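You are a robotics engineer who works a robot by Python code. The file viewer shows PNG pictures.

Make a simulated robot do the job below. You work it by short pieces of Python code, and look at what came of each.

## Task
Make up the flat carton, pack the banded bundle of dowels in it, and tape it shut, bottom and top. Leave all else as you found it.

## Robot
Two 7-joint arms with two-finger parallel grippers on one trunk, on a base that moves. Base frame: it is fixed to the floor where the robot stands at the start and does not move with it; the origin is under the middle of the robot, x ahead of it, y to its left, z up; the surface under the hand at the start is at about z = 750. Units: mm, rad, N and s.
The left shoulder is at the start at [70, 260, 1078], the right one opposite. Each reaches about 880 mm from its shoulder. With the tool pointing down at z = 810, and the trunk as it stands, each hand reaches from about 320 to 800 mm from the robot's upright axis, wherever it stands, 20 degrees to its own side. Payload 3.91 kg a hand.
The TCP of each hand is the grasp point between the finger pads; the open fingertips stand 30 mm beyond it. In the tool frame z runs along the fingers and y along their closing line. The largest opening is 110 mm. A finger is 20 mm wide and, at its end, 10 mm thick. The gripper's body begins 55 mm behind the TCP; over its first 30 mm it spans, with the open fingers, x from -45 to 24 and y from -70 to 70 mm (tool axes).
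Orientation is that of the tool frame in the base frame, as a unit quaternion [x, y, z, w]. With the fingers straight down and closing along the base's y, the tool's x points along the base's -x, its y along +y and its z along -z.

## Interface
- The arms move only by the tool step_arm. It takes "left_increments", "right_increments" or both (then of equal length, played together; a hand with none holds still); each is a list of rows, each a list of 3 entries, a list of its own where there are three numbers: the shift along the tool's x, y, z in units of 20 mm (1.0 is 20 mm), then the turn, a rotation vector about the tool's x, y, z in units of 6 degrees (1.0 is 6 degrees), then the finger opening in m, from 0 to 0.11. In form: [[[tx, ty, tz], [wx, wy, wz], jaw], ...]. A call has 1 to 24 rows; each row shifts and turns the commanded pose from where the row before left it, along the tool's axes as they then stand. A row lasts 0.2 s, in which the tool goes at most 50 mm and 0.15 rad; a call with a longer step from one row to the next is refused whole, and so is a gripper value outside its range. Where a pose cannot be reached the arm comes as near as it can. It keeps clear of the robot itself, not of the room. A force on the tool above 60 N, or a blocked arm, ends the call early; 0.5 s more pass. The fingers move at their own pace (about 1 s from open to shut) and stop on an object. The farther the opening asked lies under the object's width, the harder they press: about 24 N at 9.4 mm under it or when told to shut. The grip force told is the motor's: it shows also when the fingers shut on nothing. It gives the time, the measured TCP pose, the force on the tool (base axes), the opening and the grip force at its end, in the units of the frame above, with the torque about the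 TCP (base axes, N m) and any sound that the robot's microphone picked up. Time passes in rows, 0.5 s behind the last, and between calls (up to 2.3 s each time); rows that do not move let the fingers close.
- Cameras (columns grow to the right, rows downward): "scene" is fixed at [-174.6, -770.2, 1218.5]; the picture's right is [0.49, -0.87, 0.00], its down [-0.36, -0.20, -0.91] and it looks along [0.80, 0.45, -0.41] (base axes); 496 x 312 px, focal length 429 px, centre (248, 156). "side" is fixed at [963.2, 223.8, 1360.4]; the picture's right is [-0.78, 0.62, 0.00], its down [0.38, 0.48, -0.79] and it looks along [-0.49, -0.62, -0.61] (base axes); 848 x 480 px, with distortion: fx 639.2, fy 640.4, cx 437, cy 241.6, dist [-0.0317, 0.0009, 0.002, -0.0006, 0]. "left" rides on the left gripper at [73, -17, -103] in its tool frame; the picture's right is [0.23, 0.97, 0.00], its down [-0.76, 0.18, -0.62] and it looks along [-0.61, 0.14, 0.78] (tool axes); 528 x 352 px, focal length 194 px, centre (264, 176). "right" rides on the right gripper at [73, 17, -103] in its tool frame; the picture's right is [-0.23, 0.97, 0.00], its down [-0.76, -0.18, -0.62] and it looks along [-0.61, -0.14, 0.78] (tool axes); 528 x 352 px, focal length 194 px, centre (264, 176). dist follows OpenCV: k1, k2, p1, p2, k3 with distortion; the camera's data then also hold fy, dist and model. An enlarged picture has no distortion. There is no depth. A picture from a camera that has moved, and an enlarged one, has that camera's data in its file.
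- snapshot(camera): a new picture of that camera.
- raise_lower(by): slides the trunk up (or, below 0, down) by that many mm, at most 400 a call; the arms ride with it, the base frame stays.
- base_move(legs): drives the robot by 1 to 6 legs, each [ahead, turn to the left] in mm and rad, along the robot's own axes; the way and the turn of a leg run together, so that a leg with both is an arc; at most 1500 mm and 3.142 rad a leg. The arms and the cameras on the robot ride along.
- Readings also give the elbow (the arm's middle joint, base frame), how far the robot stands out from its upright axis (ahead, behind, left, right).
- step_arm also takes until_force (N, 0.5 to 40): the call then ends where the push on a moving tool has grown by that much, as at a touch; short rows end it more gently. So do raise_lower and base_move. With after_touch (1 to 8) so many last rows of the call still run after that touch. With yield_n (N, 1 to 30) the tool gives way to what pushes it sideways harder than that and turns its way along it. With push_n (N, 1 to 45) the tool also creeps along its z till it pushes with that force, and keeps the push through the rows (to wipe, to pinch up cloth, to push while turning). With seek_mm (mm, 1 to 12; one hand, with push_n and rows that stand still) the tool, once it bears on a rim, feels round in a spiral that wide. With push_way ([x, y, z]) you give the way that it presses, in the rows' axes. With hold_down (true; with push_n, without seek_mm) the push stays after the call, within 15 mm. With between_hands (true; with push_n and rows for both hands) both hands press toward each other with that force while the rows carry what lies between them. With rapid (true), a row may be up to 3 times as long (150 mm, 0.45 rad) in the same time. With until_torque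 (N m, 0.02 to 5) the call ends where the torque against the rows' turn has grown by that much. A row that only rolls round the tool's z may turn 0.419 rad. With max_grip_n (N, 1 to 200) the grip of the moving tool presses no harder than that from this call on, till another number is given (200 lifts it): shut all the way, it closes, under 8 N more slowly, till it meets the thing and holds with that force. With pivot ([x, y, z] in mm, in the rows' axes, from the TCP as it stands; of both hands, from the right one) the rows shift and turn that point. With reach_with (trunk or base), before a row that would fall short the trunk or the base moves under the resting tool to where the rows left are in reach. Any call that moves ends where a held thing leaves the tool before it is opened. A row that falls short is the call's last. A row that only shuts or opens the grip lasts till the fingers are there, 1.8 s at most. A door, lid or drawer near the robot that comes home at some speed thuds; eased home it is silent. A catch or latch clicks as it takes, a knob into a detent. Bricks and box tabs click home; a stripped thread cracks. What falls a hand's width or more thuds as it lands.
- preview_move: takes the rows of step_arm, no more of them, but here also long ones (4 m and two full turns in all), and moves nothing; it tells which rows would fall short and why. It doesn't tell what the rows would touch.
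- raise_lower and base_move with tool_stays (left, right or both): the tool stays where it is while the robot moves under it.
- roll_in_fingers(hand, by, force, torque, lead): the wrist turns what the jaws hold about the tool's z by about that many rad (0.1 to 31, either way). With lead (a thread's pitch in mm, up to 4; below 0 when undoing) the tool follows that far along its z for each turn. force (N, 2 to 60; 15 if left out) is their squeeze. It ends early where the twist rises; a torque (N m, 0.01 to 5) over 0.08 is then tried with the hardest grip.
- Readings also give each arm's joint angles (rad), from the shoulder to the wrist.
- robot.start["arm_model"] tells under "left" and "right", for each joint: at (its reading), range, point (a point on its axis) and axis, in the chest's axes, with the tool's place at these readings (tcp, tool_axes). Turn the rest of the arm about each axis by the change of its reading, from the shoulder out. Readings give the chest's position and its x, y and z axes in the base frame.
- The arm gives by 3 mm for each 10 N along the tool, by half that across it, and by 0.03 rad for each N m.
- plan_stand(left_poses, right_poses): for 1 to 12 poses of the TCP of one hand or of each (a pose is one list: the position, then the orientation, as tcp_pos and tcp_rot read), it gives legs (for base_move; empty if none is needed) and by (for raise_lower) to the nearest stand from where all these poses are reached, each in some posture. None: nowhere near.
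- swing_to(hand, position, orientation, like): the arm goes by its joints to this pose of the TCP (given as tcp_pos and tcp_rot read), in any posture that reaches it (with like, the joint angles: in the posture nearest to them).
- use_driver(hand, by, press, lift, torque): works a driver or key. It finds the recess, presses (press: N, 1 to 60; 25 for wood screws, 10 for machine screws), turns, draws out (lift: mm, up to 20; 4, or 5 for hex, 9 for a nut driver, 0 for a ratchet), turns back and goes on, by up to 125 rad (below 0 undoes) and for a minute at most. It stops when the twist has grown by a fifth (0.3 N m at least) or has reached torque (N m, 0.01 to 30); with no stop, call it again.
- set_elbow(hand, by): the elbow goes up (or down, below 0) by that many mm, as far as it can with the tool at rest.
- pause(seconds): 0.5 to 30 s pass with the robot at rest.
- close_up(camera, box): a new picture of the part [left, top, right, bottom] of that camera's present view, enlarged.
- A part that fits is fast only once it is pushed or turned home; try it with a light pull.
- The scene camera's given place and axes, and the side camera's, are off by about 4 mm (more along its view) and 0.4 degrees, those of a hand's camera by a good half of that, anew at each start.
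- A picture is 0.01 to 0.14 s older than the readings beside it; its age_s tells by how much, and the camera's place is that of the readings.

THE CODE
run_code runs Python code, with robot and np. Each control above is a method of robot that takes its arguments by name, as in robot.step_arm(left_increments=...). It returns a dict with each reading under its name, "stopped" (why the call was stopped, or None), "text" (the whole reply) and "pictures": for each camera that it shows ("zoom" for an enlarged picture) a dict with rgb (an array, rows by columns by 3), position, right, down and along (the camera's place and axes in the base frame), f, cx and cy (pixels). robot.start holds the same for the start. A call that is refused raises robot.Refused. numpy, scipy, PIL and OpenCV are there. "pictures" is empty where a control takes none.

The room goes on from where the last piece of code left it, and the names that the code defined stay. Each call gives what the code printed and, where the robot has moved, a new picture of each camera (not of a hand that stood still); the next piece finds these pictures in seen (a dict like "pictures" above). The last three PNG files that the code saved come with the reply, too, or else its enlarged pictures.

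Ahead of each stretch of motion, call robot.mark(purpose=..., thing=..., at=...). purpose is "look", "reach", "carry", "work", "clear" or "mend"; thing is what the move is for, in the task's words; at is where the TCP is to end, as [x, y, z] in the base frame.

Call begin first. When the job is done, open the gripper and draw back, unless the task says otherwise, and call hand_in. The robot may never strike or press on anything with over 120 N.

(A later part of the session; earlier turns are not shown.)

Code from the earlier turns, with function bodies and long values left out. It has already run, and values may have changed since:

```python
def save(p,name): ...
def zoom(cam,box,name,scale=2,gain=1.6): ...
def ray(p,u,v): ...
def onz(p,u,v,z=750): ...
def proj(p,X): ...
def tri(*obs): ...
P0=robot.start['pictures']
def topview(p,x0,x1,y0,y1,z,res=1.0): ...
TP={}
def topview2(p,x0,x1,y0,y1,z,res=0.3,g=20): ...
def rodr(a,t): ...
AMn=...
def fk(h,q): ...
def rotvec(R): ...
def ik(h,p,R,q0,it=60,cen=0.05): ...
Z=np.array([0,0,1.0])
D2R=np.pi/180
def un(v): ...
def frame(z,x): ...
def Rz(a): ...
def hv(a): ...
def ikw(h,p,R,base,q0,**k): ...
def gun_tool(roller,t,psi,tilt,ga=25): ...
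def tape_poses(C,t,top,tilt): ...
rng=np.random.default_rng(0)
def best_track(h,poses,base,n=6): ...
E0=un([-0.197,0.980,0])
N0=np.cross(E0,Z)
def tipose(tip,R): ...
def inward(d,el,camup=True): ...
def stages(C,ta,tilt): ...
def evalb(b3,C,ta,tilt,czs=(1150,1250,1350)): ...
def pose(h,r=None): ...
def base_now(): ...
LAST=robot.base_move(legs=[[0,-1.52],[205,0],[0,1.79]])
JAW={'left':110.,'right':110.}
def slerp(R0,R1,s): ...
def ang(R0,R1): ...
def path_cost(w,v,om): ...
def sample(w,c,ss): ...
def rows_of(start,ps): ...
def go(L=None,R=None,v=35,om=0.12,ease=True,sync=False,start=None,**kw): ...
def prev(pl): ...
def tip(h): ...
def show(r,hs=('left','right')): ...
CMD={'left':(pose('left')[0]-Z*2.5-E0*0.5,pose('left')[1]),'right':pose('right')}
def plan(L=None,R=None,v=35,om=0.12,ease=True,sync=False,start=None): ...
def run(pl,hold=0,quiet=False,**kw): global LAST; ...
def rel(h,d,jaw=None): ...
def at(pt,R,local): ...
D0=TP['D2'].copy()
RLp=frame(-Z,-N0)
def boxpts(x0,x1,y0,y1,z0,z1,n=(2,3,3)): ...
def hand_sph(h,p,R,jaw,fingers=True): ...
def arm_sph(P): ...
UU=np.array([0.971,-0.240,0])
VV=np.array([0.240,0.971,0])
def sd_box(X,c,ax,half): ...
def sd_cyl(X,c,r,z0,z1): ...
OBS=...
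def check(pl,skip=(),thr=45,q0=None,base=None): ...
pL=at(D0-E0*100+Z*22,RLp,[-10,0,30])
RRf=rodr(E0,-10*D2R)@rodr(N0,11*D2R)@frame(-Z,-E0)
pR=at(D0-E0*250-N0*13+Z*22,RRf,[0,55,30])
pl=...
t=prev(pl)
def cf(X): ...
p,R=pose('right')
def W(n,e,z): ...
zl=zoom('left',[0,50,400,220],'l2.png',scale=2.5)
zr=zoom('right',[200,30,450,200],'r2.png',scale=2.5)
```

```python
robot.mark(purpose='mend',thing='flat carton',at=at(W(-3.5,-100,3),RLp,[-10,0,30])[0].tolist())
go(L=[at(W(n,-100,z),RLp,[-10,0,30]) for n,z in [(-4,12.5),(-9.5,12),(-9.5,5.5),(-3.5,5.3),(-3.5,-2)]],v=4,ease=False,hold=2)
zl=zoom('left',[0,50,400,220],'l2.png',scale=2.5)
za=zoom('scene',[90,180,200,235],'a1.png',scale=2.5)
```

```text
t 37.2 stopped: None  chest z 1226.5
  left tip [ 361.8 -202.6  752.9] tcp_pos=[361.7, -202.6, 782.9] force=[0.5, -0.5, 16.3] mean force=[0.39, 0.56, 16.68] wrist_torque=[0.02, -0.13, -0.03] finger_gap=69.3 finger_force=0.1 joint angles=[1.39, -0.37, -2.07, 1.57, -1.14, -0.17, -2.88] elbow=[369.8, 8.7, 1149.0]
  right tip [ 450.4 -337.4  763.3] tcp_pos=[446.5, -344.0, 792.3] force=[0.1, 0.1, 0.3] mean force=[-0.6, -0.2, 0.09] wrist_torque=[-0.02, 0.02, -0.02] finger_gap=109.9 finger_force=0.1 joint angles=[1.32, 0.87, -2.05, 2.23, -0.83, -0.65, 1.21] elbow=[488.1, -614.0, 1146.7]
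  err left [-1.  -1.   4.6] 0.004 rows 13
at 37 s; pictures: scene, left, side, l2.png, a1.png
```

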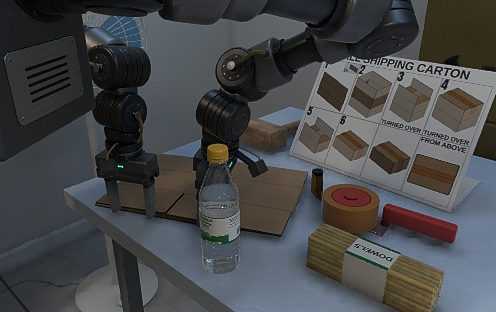

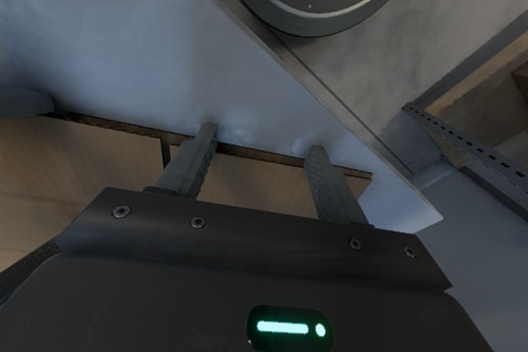

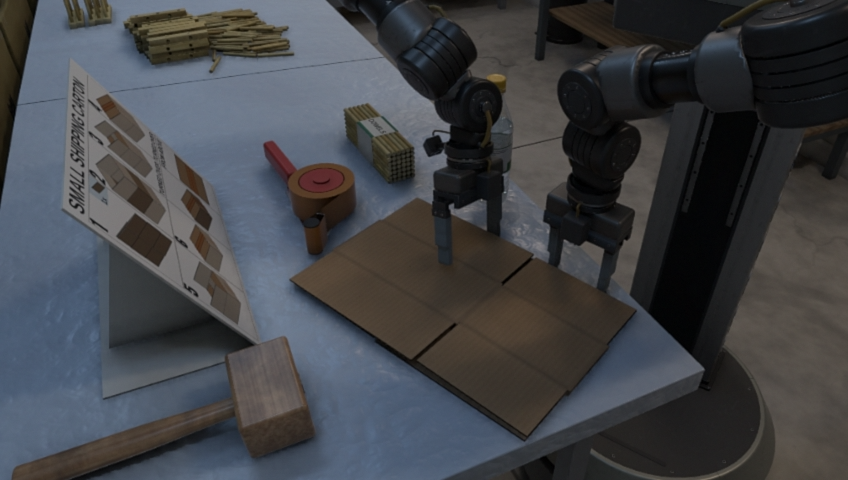

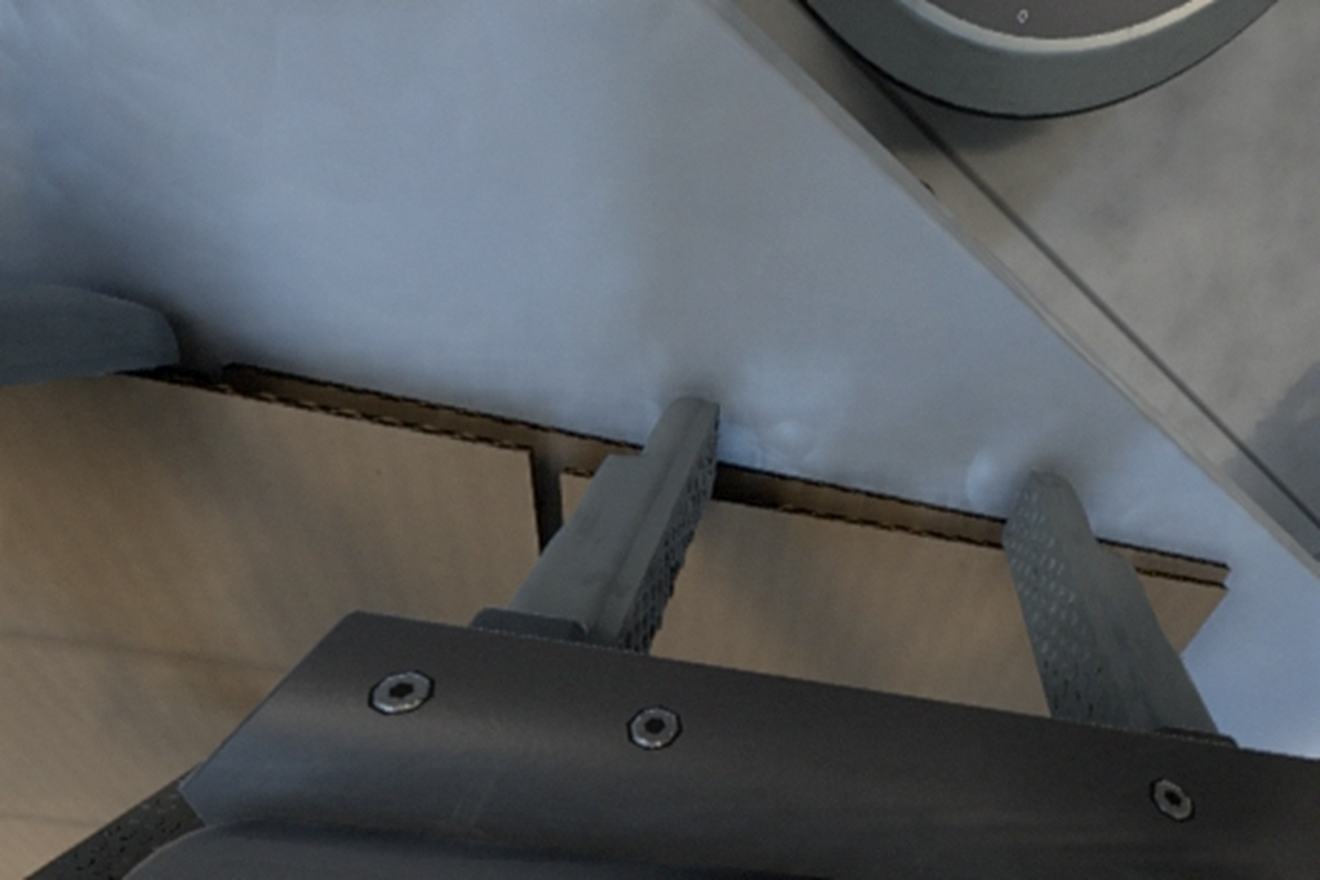

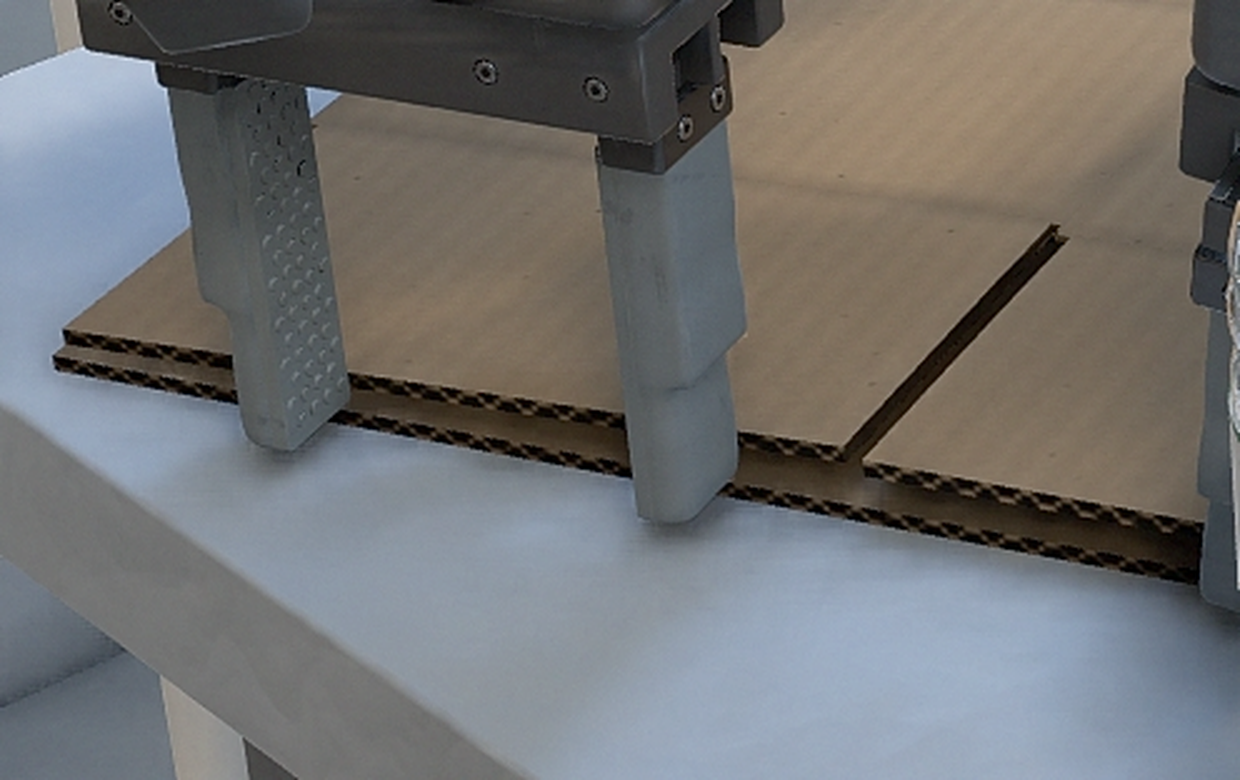

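```python
def flapR(b,pre=4.0,dz=0): return at(W(-8+pre+86*(1-np.cos(b*D2R)),-250,3.5+86*np.sin(b*D2R)+dz),RRf,[0,55,30])
robot.mark(purpose='work',thing='flat carton',at=flapR(22)[0].tolist())
go(L=[rel('left',-Z*1.5)]*4,R=[flapR(0),flapR(8),flapR(15),flapR(22)],v=5,sync=True,ease=False,hold=3)
za=zoom('scene',[85,130,325,260],'a1.png',scale=2.5)
```

```text
t 39.5 stopped: None  chest z 1225.1
  left tip [ 365.  -201.3  753.2] tcp_pos=[364.6, -201.3, 783.2] force=[4.5, -1.7, 18.3] mean force=[3.8, -0.16, 18.72] wrist_torque=[0.07, -0.28, 0.42] finger_gap=69.3 finger_force=0.0 joint angles=[1.39, -0.37, -2.07, 1.56, -1.14, -0.18, -2.87] elbow=[369.8, 8.7, 1149.0]
  right tip [ 457.7 -334.9  795.5] tcp_pos=[454.1, -341.5, 824.5] force=[-8.5, 2.6, -0.8] mean force=[-7.86, 2.42, -1.61] wrist_torque=[0.03, 0.17, -0.08] finger_gap=109.9 finger_force=0.0 joint angles=[1.41, 0.87, -2.03, 2.27, -0.92, -0.57, 1.3] elbow=[491.3, -615.5, 1173.5]
  err left [1.9 0.3 6.4] 0.019 rows 11
  err right [-2.8  0.  -0.1] 0.008 rows 11
at 40 s; pictures: scene, right, side, a1.png
```

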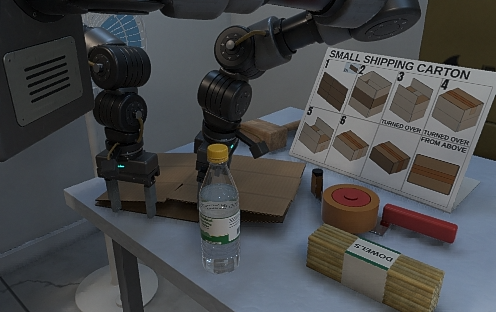

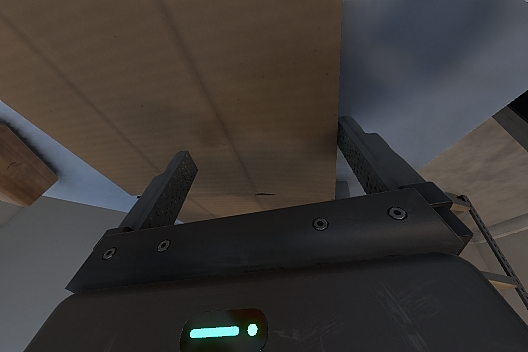

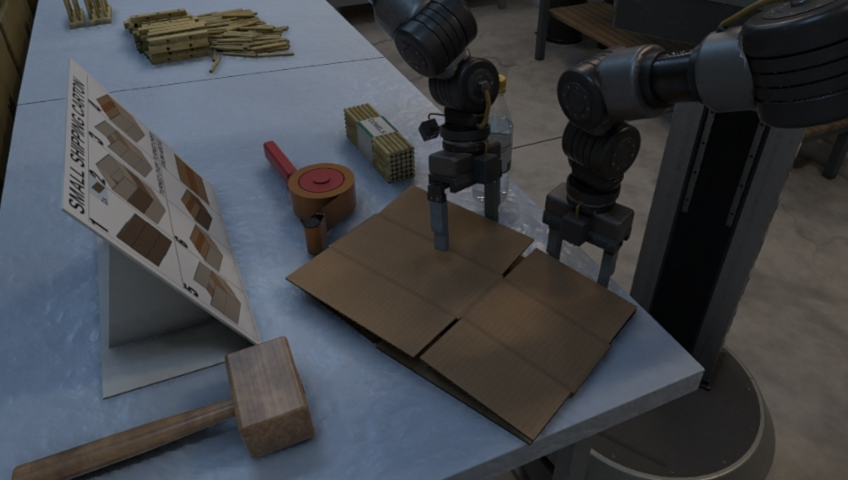

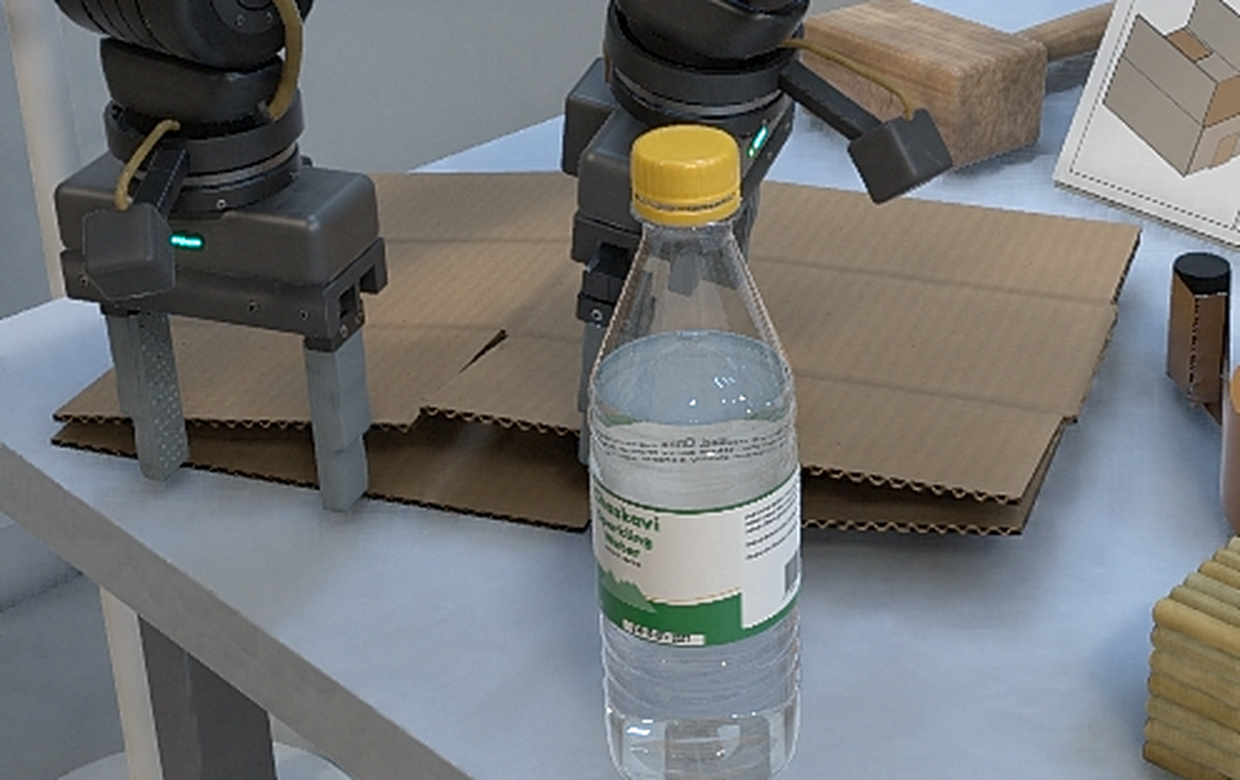

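```python
zs=zoom('side',[270,170,660,450],'a2.png',scale=1.8)
zl=zoom('left',[0,50,400,220],'l2.png',scale=2.5)
zb=zoom('scene',[90,180,200,235],'a3.png',scale=2.5)
SDn=seen['side']
for k,o in {'B':[(SDn,286,279),(za,1140,229)],'A':[(SDn,416,186),(za,1019,495)],'s1a':[(SDn,533,237),(za,421,405)],'s1in':[(SDn,502,274),(za,506,336)]}.items():
    X,e=tri(*o);print(k,cf(X),e)
```

```text
B [ 281.  -395.6   26.4] [0.1, 0.1]
A [   6.7 -401.    44.2] [3.4, 3.4]
s1a [   0.3 -172.3   45.8] [1.2, 1.2]
s1in [  84.  -166.8   32.5] [1.3, 1.3]
at 40 s; pictures: a2.png, l2.png, a3.png
```

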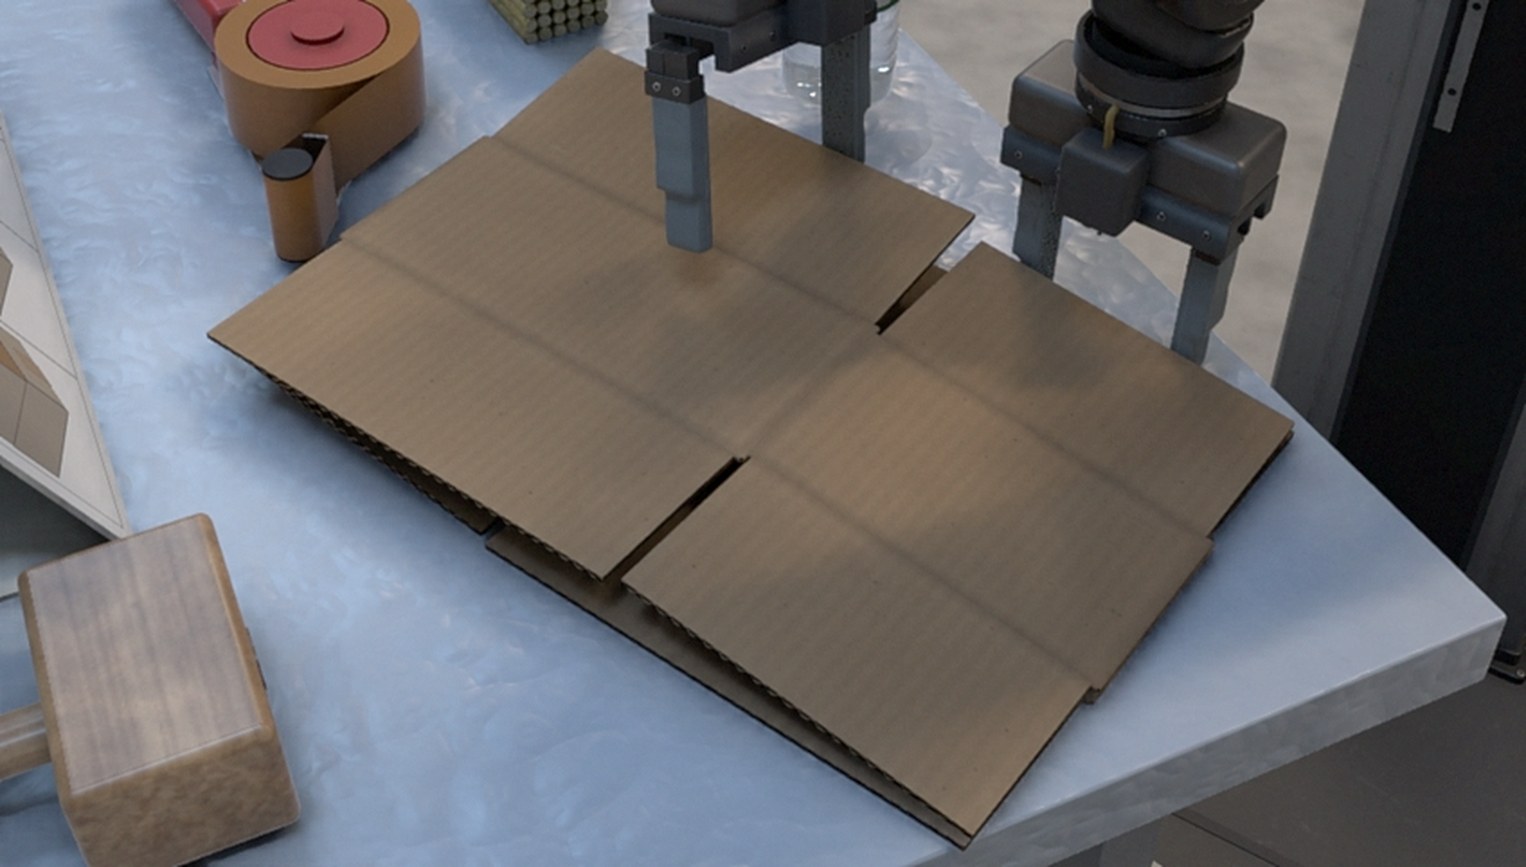

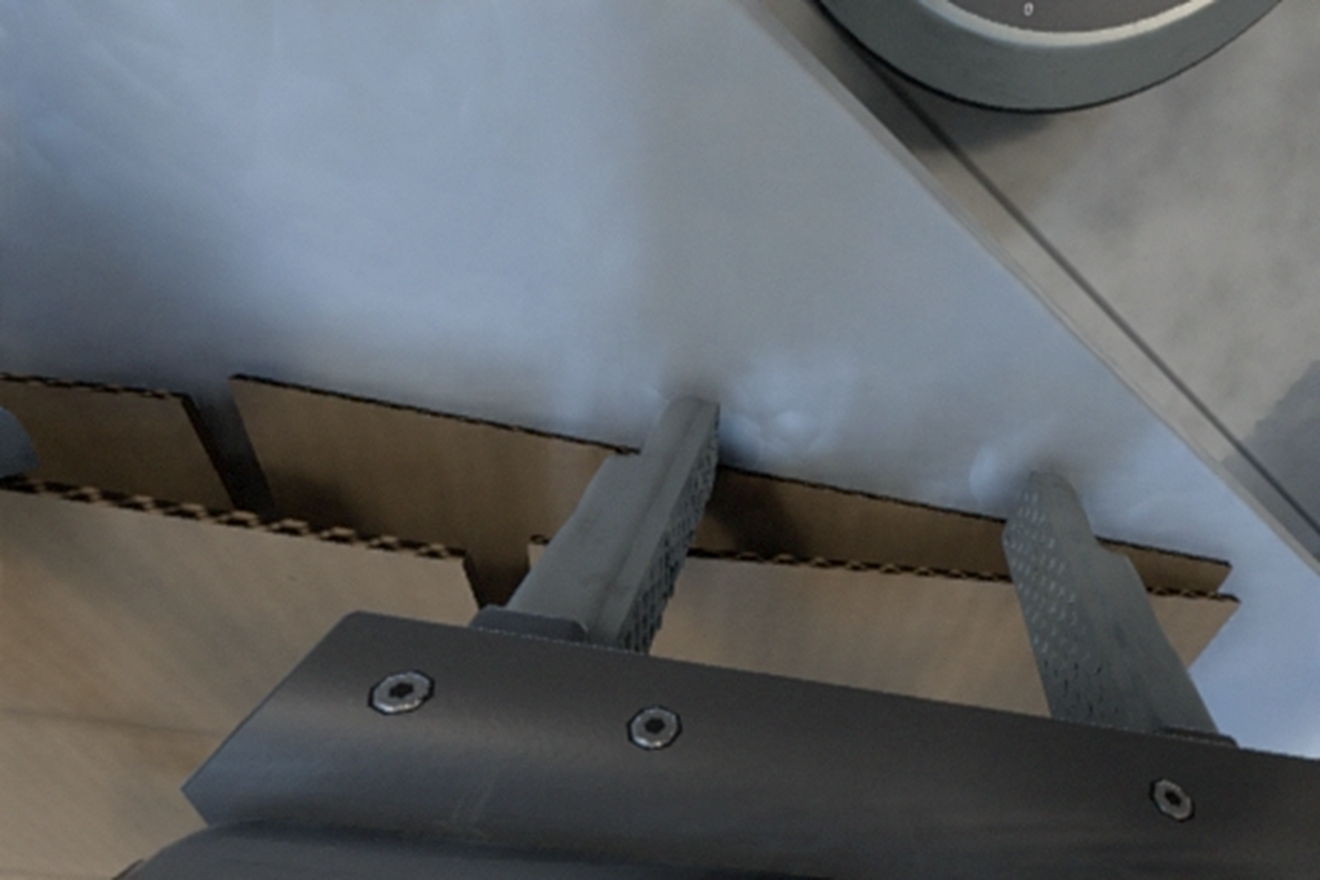

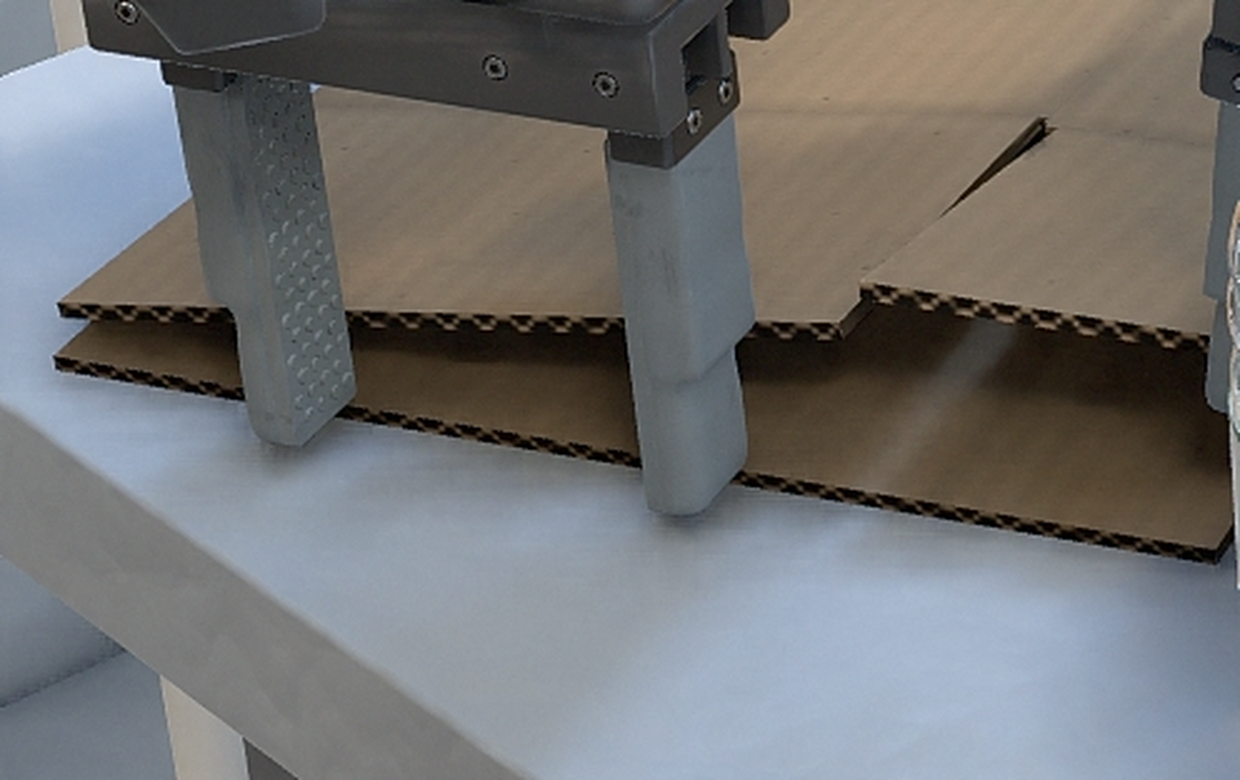

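```python
def RRt(tilt): return rodr(E0,-tilt*D2R)@rodr(N0,11*D2R)@frame(-Z,-E0)
def flap2(b,tilt,zh,pre,s=24,e=-249): return at(W(84+pre-85*np.cos(b*D2R),e,zh+85*np.sin(b*D2R)),RRt(tilt),[0,55,s])
print(cf(CMD['right'][0]+CMD['right'][1]@[0,55,24]))
pl=plan(R=[flap2(16,15,29,2.5),flap2(26,21,27,1.5),flap2(38,26,26,0.5),flap2(50,28,25,0),flap2(60,28,25,-1,18)],v=12,om=0.06)
t=prev(pl);print(t);check(pl)
if t.startswith('every'):
    robot.mark(purpose='work',thing='flat carton',at=pl['right'][1][-1][0].tolist())
    run(pl,hold=3)
    za=zoom('scene',[85,100,325,260],'a1.png',scale=2.5)
    zs=zoom('side',[270,130,660,450],'a2.png',scale=1.8)
```

```text
[   1.2 -251.1   41.5]
every row is in reach
clear {'r.hand-bottle': (41, 3), 'arms': (66, 1)} of 9 ikerr {'left': 0, 'right': 0} {'right': [1.6, 0.84, -2.14, 2.45, -0.93, -0.88, 1.43]}
t 42.8 stopped: None  chest z 1226.7
  left tip [ 364.8 -200.6  749.7] tcp_pos=[364.7, -200.6, 779.7] force=[4.5, 1.9, 11.0] mean force=[4.63, 1.7, 11.85] wrist_torque=[-0.07, -0.06, -0.01] finger_gap=69.3 finger_force=0.1 joint angles=[1.39, -0.37, -2.07, 1.56, -1.13, -0.17, -2.89] elbow=[374.0, 8.0, 1152.7]
  right tip [ 498.2 -323.6  865.1] tcp_pos=[485.8, -331.9, 891.1] force=[-0.1, 0.4, -0.7] mean force=[-0.29, -0.2, -0.19] wrist_torque=[-0.03, 0.01, 0.01] finger_gap=109.9 finger_force=0.1 joint angles=[1.54, 0.85, -2.05, 2.46, -1.02, -0.88, 1.46] elbow=[501.2, -606.4, 1204.1]
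  err right [0.6 0.6 0.8] 0.008 rows 12
at 43 s; pictures: scene, right, left, side, a1.png, a2.png
```

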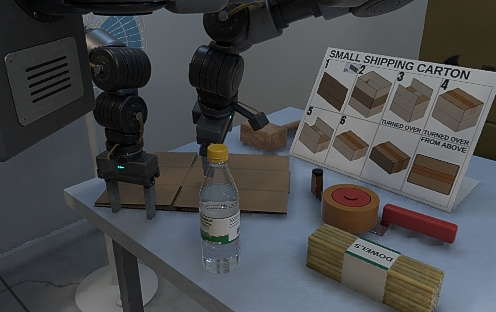

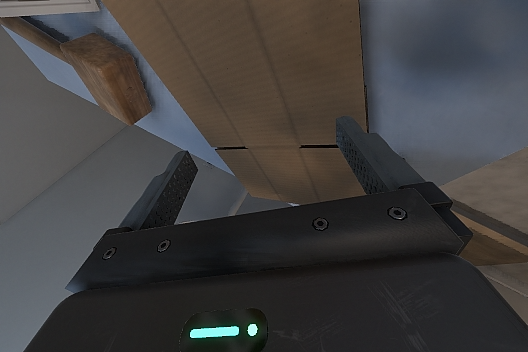

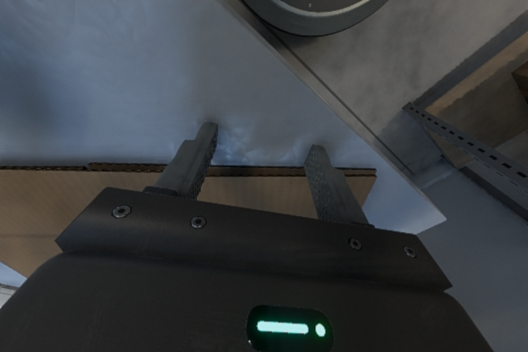

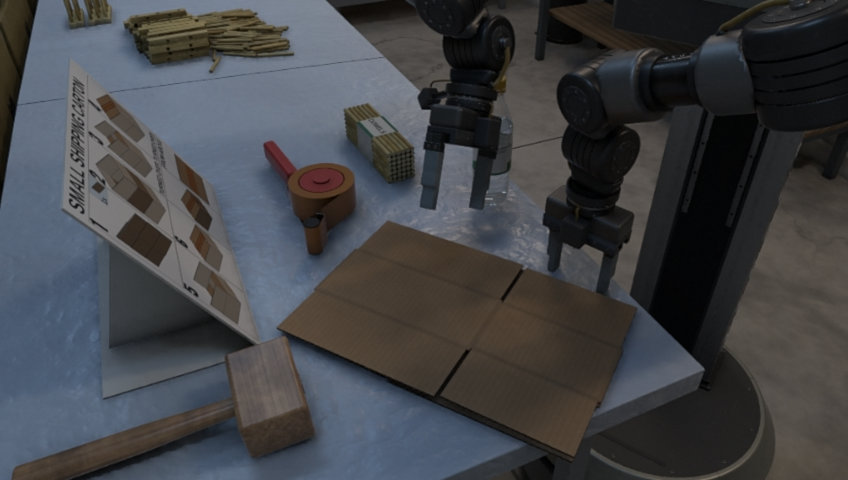

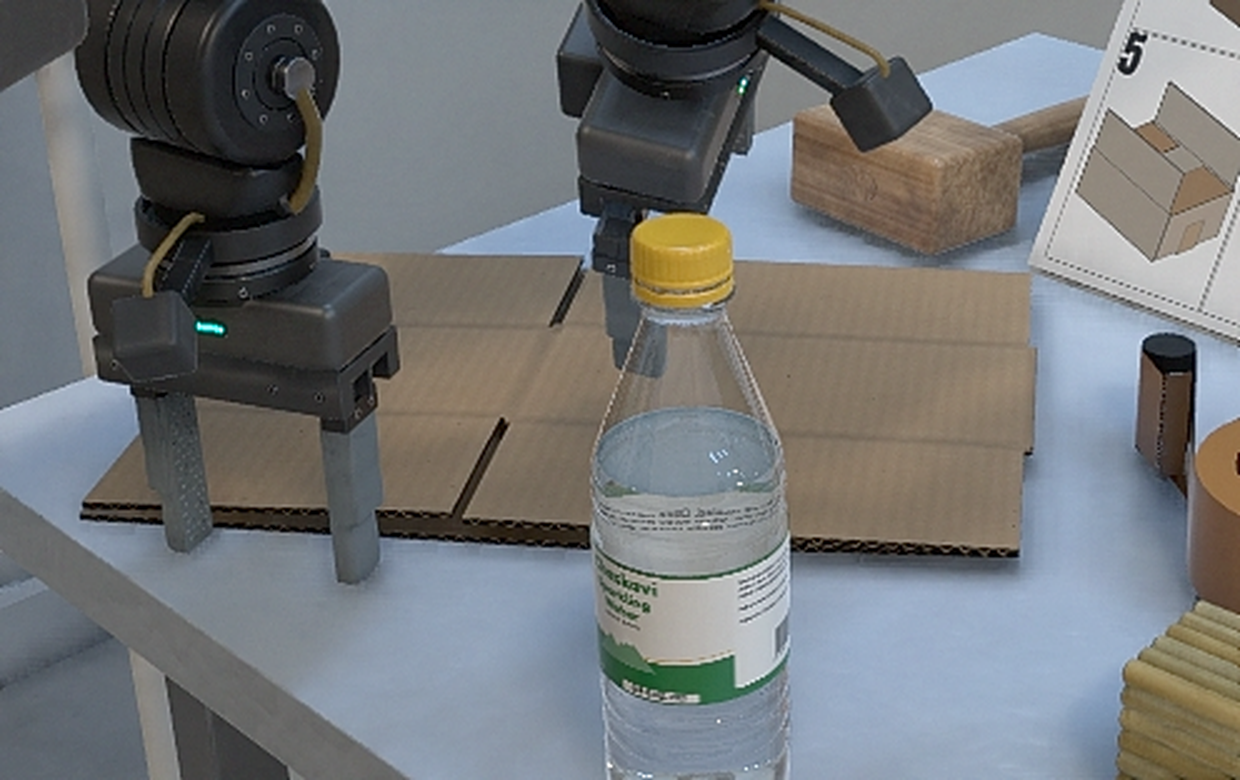

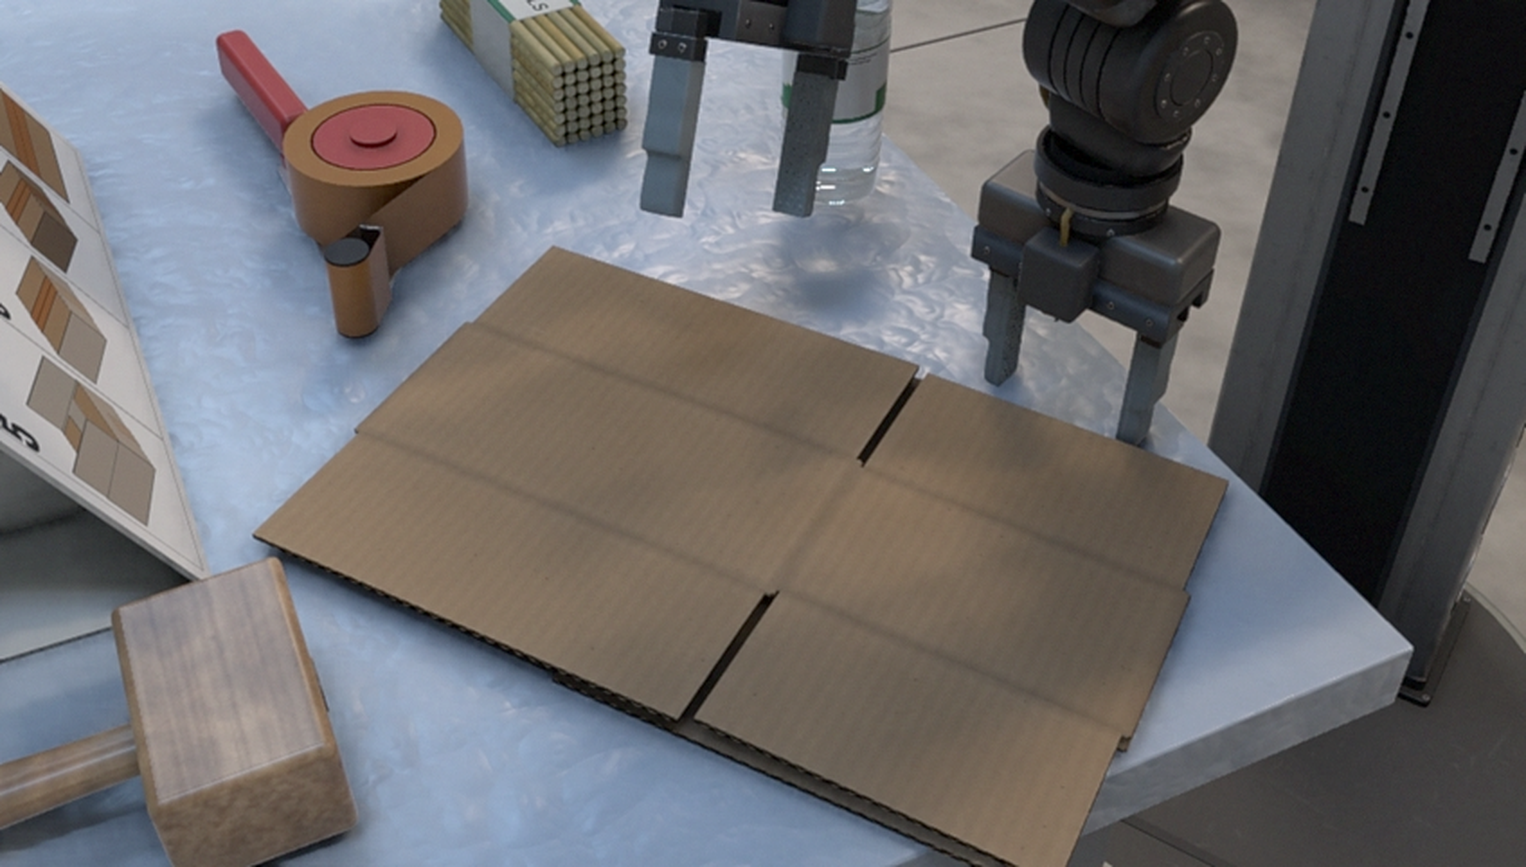

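```python
T={'A':[(zs,553,246),(za,1019,546)],'D':[(zs,1229,482),(za,84,502)],'B':[(zs,253,535),(za,1031,274)],'s1a':[(zs,919,366),(za,464,517)],'e1':[(zs,467,322),(za,1033,448)],'e2':[(zs,355,431),(za,1037,348)]}
for k,o in T.items():
    X,e=tri(*o);print(k,X,e);TP[k+'3']=X
N1=un((TP['B3']-TP['A3'])*[1,1,0]);E1=np.cross(Z,N1);print(N1*100,un(TP['s1a3']-TP['A3'])*100)
C1=TP['D3']+N1*266;print('C',C1,'v',C1@VV,'u',C1@UU)
for u,v in [(1413,649),(1110,777)]:
    X=onz(zs,u,v,750);print('edge',X,X@VV)
print('mallet before/after',np.abs(P0['side']['rgb'][340:450,230:310].astype(float)-seen['side']['rgb'][340:450,230:310]).mean())
C2=C1+VV*26;C2[2]=753.8
RG=frame(-VV,UU)
gp=at(C2-VV*60+UU*2,RG,[0,0,30]);pre=at(C2+VV*22+UU*2,RG,[0,0,30])
RRs=frame(-Z,-E1)
ctr=TP['D3']+N1*133-E1*225;ctr[2]=762
pl=plan(L=[rel('left',Z*45-N0*4),(np.array([450,-40,870.]),inward(-E0,55),50),(pre[0]+Z*45-UU*15,slerp(inward(-VV,20),RG,0.8),44),(*pre,44)],R=[(*tipose(ctr+Z*6,RRs),80)])
print(prev(pl));q=check(pl)
st={h:pl[h][1][-1][:2] for h in pl}
pl2=plan(L=[gp],R=[tipose(ctr+VV*26,RRs)],start=st);check(pl2,q0=q)
```

```text
A [ 508.4 -476.3  762.5] [0.0, 0.0]
D [ 352.7 -103.3  755.9] [0.2, 0.2]
B [ 759.3 -368.8  763.4] [0.3, 0.3]
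s1a [ 416.  -261.7  761.8] [0.4, 0.4]
e1 [ 587.7 -446.8  762.2] [0.1, 0.1]
e2 [ 682.4 -406.4  761.6] [0.1, 0.1]
[91.9 39.4  0. ] [-39.5  91.9  -0.3]
C [597.2   1.4 755.9] v 144.68916171020683 u 579.5936799271542
edge [371.3  15.6 750. ] 104.23390872057625
edge [535.4 -24.  750. ] 105.15866095595119
mallet before/after 6.07189393939394
left hand would fall short: row 19, 20, 21, 22, 23, 24 (row 19: the arm is stretched; short by 12.0 mm and 0.087 rad; the last pose is in reach with the trunk moved by -400.0 mm; with reach_with the robot looks for a place from which the rows are in reach)
clear {'arms': (70, 1), 'l.arm-fan': (-35, 27), 'l.hand-fan': (1, 26)} of 31 ikerr {'left': 158, 'right': 0} {'left': [1.02, 0.17, -1.87, 0.41, 0.0, 1.73, -0.67], 'right': [1.41, 0.48, -1.91, 1.63, -1.17, -0.17, 1.04]}
clear {'l.arm-fan': (-14, 0), 'arms': (157, 3)} of 4 ikerr {'left': 151, 'right': 0} {'left': [1.0, 0.08, -1.88, 0.41, 0.0, 1.64, -0.67], 'right': [1.4, 0.41, -1.91, 1.54, -1.16, -0.15, 1.03]}
at 43 s; pictures: scene, side
```

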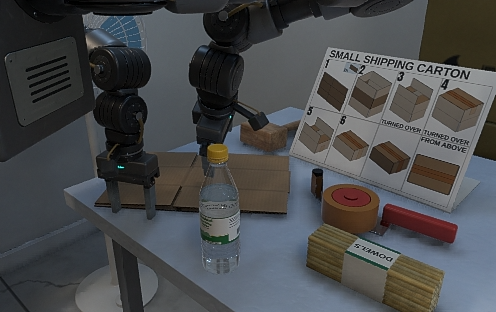

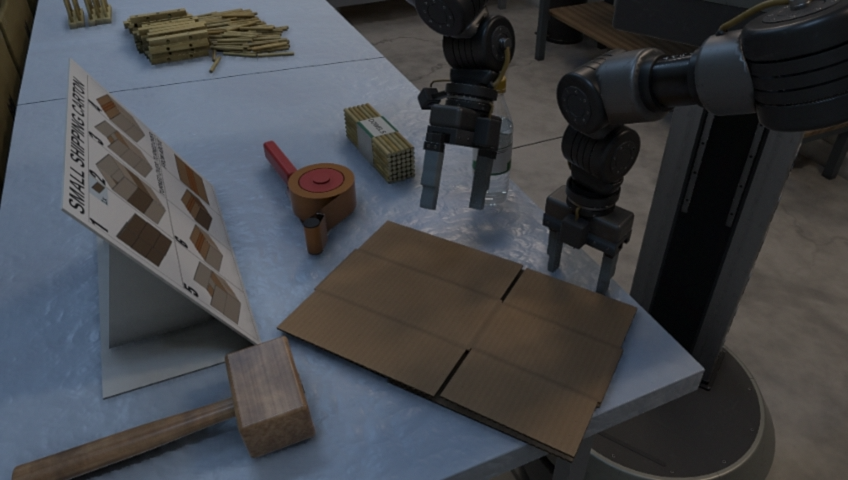

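```python
for u,v in [(1413,649),(1230,476),(1010,262)]:
    X=onz(zs,u,v,750);print('front edge',X,X@UU)
def pick_plan(Dn,el):
    Dn=np.array([Dn[0],Dn[1],753.8]);e=el*D2R
    RG=frame(-E1*np.cos(e)+N1*np.sin(e),N1*np.cos(e)+E1*np.sin(e))
    tp=Dn-E1*50+N1*27
    gp=at(tp,RG,[0,0,30])
    return RG,gp,tp,Dn
for Dn,el in [((298,-10),25),((300,0),15)]:
    RG,gp,tp,Dn=pick_plan(Dn,el);print('tip u',(tp+10*RG[:,0])@UU,(tp-10*RG[:,0])@UU)
    pl=plan(L=[rel('left',Z*30-N0*4),(np.array([330,-50,850.]),slerp(CMD['left'][1],inward(-E1,80,False),0.5),50),(gp[0]+Z*45-RG[:,2]*30,slerp(inward(-E1,80,False),RG,0.7),44),(*gp,44)],R=[(*tipose(ctr+Z*6,RRs),80)])
    print(ang(CMD['left'][1],RG))
    print(prev(pl));q=check(pl)
    pl=plan(L=[rel('left',Z*30-N0*4),(np.array([320,-80,850.]),slerp(CMD['left'][1],RG,0.4),50),(gp[0]+Z*35-RG[:,2]*25,slerp(CMD['left'][1],RG,0.85),44),(*gp,44)],R=[(*tipose(ctr+Z*6,RRs),80)])
    print(prev(pl));q=check(pl);print(ikw('left',*gp,base_now(),q['left'])[3][3:])
```

```text
front edge [371.3  15.6 750. ] 356.7631334533494
front edge [ 342.9 -109.2  750. ] 359.184447807791
front edge [ 294.4 -307.4  750. ] 359.6146252585987
tip u 348.1376191734851 338.7682555910018
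2.691138428958138
left hand would fall short: row 5, 6, 7, 8, 9, 10, 11, 12, 13, 14, 15, 16, 17, 18, 19, 20, 21, 22, 23, 24 (row 5: joint 2, 7 at its end (1 is at the shoulder); short by 29.0 mm and 0.122 rad; another posture of the arm reaches the last pose; with reach_with the robot looks for a place from which the rows are in reach)
clear {'arms': (77, 0), 'l.arm-table': (39, 26)} of 27 ikerr {'left': 554, 'right': 0} {'left': [1.09, -0.2, -2.54, 1.5, -1.44, -1.98, -2.97], 'right': [1.41, 0.48, -1.91, 1.63, -1.17, -0.17, 1.04]}
left hand would fall short: row 6, 7, 8, 9, 10, 11, 12, 13, 14, 15, 16, 17, 18, 19, 20, 21, 22, 23, 24 (row 6: joint 2, 5 at its end (1 is at the shoulder); short by 4.0 mm and 0.035 rad; another posture of the arm reaches the last pose; with reach_with the robot looks for a place from which the rows are in reach)
clear {'arms': (77, 0), 'l.arm-table': (39, 24)} of 25 ikerr {'left': 525, 'right': 0} {'left': [1.09, -0.2, -2.54, 1.5, -1.44, -1.98, -2.97], 'right': [1.41, 0.48, -1.91, 1.63, -1.17, -0.17, 1.04]}
[[ 333.7   70.5 1035.6]
 [ 311.1  -81.1  858.6]
 [ 281.6  -31.8  806.4]
 [ 335.9  -39.3  801. ]]
tip u 349.143029225987 336.84684553849985
2.81209621721338
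left hand would fall short: row 5, 6, 7, 8, 9, 10, 11, 12, 13, 14, 15, 16, 17, 18, 19, 20, 21, 22, 23, 24 (row 5: joint 2, 7 at its end (1 is at the shoulder); short by 29.0 mm and 0.122 rad; another posture of the arm reaches the last pose; with reach_with the robot looks for a place from which the rows are in reach)
clear {'arms': (77, 0)} of 28 ikerr {'left': 592, 'right': 0} {'left': [1.76, -0.37, -2.54, 2.24, -1.44, -1.63, -2.97], 'right': [1.41, 0.48, -1.91, 1.63, -1.17, -0.17, 1.04]}
left hand would fall short: row 7, 8, 9, 10, 11, 12, 13, 14, 15, 16, 17, 18, 19, 20, 21, 22, 23, 24 (row 7: joint 2, 5 at its end (1 is at the shoulder); short by 24.0 mm and 0.209 rad; another posture of the arm reaches the last pose; with reach_with the robot looks for a place from which the rows are in reach)
clear {'arms': (77, 0)} of 26 ikerr {'left': 578, 'right': 0} {'left': [1.4, -0.26, -2.54, 1.9, -1.44, -1.98, -2.97], 'right': [1.41, 0.48, -1.91, 1.63, -1.17, -0.17, 1.04]}
[[ 375.1   62.3 1139.3]
 [ 305.8  -80.1  966.9]
 [ 290.8  -25.6  913.8]
 [ 340.4  -48.7  907.8]]
at 43 s; pictures: scene, side
```

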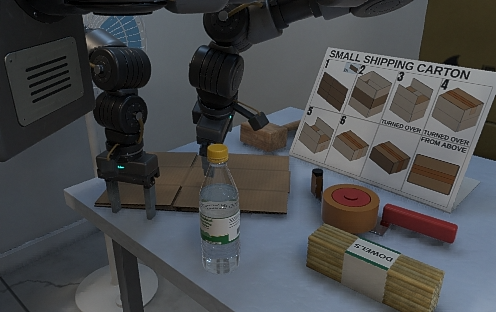

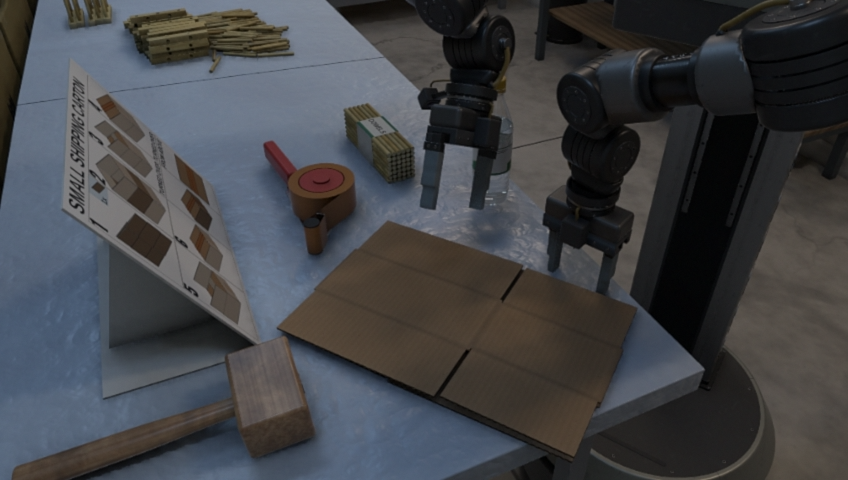

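```python
def solve(h,goal,qref=None,n=25,base=None):
    base=base or base_now();m=AMn[h];qref=np.array(LAST[h+'_joint angles'] if qref is None else qref);S_=[]
    for i in range(n):
        q=qref.copy() if i==0 else np.clip(qref+rng.normal(0,1,7)*[.4,.5,.6,.4,.8,.8,2.5],m['rng'][:,0]+.1,m['rng'][:,1]-.1)
        q,ep,er,P=ikw(h,goal[0],goal[1],base,q)
        if ep+300*er<1:
            mar=np.minimum(q-m['rng'][:,0],m['rng'][:,1]-q).min()
            S_.append((np.linalg.norm((q-qref)*[1,1,1,1,.7,.7,.3])+3*max(0,0.3-mar),q))
    S_.sort(key=lambda s:s[0]);return S_[0][1] if S_ else None
def chaikin(P,k=2):
    P=[np.array(p,float) for p in P]
    for _ in range(k):
        Q=[P[0]]
        for i in range(1,len(P)-1): Q+=[P[i]+(P[i-1]-P[i])*0.25,P[i]+(P[i+1]-P[i])*0.25]
        P=Q+[P[-1]]
    return np.array(P)
def jpath(h,goal,via=(),jaw=None,n=14,s0=0.0,s1=1.0,q0=None,st=None,jaw_at=0.0):
    q0=np.array(LAST[h+'_joint angles'] if q0 is None else q0);st=st or CMD[h];q1=solve(h,goal,q0)
    assert q1 is not None,'no ik'
    B=Rz(base_now()[2]);P=chaikin([st[0],*via,goal[0]]);c=np.r_[0,np.cumsum(np.linalg.norm(np.diff(P,axis=0),axis=1))+1e-9];c/=c[-1]
    e0=(B@fk(h,q0)[1]).T@st[1];e1=(B@fk(h,q1)[1]).T@goal[1];out=[]
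    for s in np.linspace(0,1,n+1)[1:]:
        f=np.clip((s-s0)/(s1-s0),0,1)
        out.append((np.array([np.interp(s,c,P[:,k]) for k in range(3)]),B@fk(h,q0+(q1-q0)*f)[1]@slerp(e0,e1,f),jaw if (jaw is not None and s>jaw_at) else JAW[h]))
    return out
RG,gp,tp,Dn=pick_plan((300,-12),25)
print(np.round(solve('left',gp),2))
wl=jpath('left',gp,via=[CMD['left'][0]+Z*50-N0*8,[270,-20,830],gp[0]-RG[:,2]*25+Z*15],jaw=44,s0=0.12)
pl=plan(L=wl,R=[(*tipose(ctr+Z*6,RRs),80)],om=0.135)
print(prev(pl));q=check(pl);print(ikw('left',*gp,base_now(),q['left'])[3][3:])
for s in pl['left'][1][::2]:
    X,r=hand_sph('left',*s);print(s[0],round((OBS['table'](X)-r).min()),end=' | ')
```

```text
[ 0.4  0.7 -1.9  1.6  0.8  0.3 -0.9]
every row is in reach
clear {'arms': (77, 0)} of 29 ikerr {'left': 0, 'right': 0} {'left': [0.07, 0.65, -1.19, 1.69, 0.22, 0.4, -1.18], 'right': [1.41, 0.48, -1.91, 1.63, -1.17, -0.17, 1.04]}
[[-24.8 270.9 909.9]
 [119.7 138.3 781.9]
 [180.6  99.4 753.8]
 [221.6  62.7 753.8]]
[ 359.7 -202.2  795.7] 15 | [ 347.6 -184.6  819. ] 35 | [ 339.9 -169.5  823.5] 38 | [ 332.2 -153.6  825.9] 43 | [ 324.5 -137.4  827.6] 49 | [ 316.7 -120.9  828.2] 49 | [ 308.9 -104.1  828.5] 47 | [301.3 -86.7 828.3] 46 | [294.  -68.8 826.9] 49 | [287.  -50.2 824.5] 54 | [282.  -30.8 818.5] 56 | [284.3 -16.  803.9] 46 | [296.  -13.9 783.4] 30 | [311.  -18.4 763.7] 15 | [322.1 -27.3 753.8] 3 |
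at 43 s; pictures: scene, side
```

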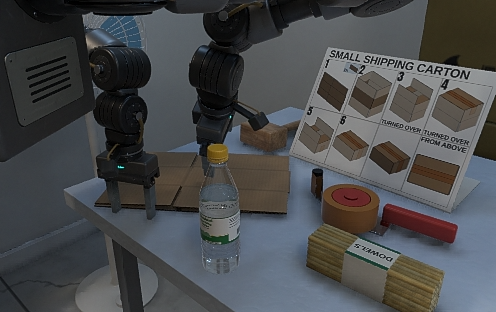

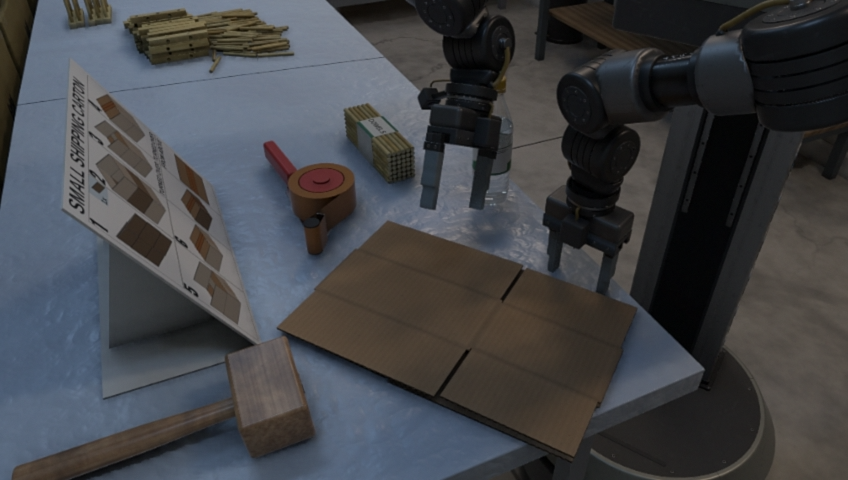

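```python
Dn=np.array([286,0,753.8]);tp=Dn-E1*62+N1*32;gp=at(tp,RG,[0,0,30]);print('tip u',(tp+10*RG[:,0])@UU)
wl=jpath('left',gp,via=[CMD['left'][0]+Z*50-N0*8,[270,-20,830],gp[0]-RG[:,2]*25+Z*15],jaw=44,s0=0.12,jaw_at=0.1)
pl=plan(L=wl,R=[(*tipose(ctr+Z*5,RRs),70)],om=0.135)
t=prev(pl);print(t)
if t.startswith('every'):
    robot.mark(purpose='reach',thing='flat carton',at=gp[0].tolist())
    run(pl)
    if not LAST['stopped']:
        go(R=[rel('right',-Z*(tip('right')[2]-760.3))],v=3.5,ease=False,hold=2)
```

```text
tip u 345.3112801406629
every row is in reach
t 49.5 stopped: None  chest z 1225.9
  left tip [339.  -42.  751.9] tcp_pos=[316.7, -21.9, 751.9] force=[-0.7, 0.6, -0.3] wrist_torque=[0.01, 0.01, -0.01] finger_gap=43.9 finger_force=0.1 joint angles=[0.09, 0.68, -1.23, 1.69, 0.26, 0.41, -1.16] elbow=[-23.4, 277.6, 914.1]
  right tip [ 563.3 -257.7  768.7] tcp_pos=[563.2, -257.7, 798.7] force=[0.4, -0.6, -0.3] wrist_torque=[-0.01, -0.01, 0.01] finger_gap=70.1 finger_force=0.0 joint angles=[1.47, 0.45, -2.03, 1.64, -1.08, -0.13, 1.09] elbow=[539.0, -461.6, 1177.9]
  err left [-0.8  2.5 -1.9] 0.004 rows 29
  err right [-0.4  0.1  1.7] 0.004 rows 29
t 50.6 stopped: None  chest z 1226.0
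  left tip [338.4 -42.2 752.7] tcp_pos=[316.1, -22.1, 752.7] force=[0.0, 0.6, 0.6] mean force=[0.04, -0.26, 0.36] wrist_torque=[-0.04, 0.01, -0.01] finger_gap=43.9 finger_force=0.1 joint angles=[0.09, 0.68, -1.23, 1.69, 0.26, 0.41, -1.16] elbow=[-23.8, 277.7, 915.8]
  right tip [ 563.8 -257.8  763.2] tcp_pos=[563.8, -257.7, 793.2] force=[0.8, -0.3, 6.8] mean force=[1.74, -0.35, 7.59] wrist_torque=[-0.03, 0.13, 0.02] finger_gap=69.9 finger_force=0.0 joint angles=[1.46, 0.44, -2.03, 1.63, -1.08, -0.13, 1.08] elbow=[537.4, -460.2, 1173.1]
  err right [0.2 0.1 4.6] 0.005 rows 5
at 51 s; pictures: scene, right, left, side
```

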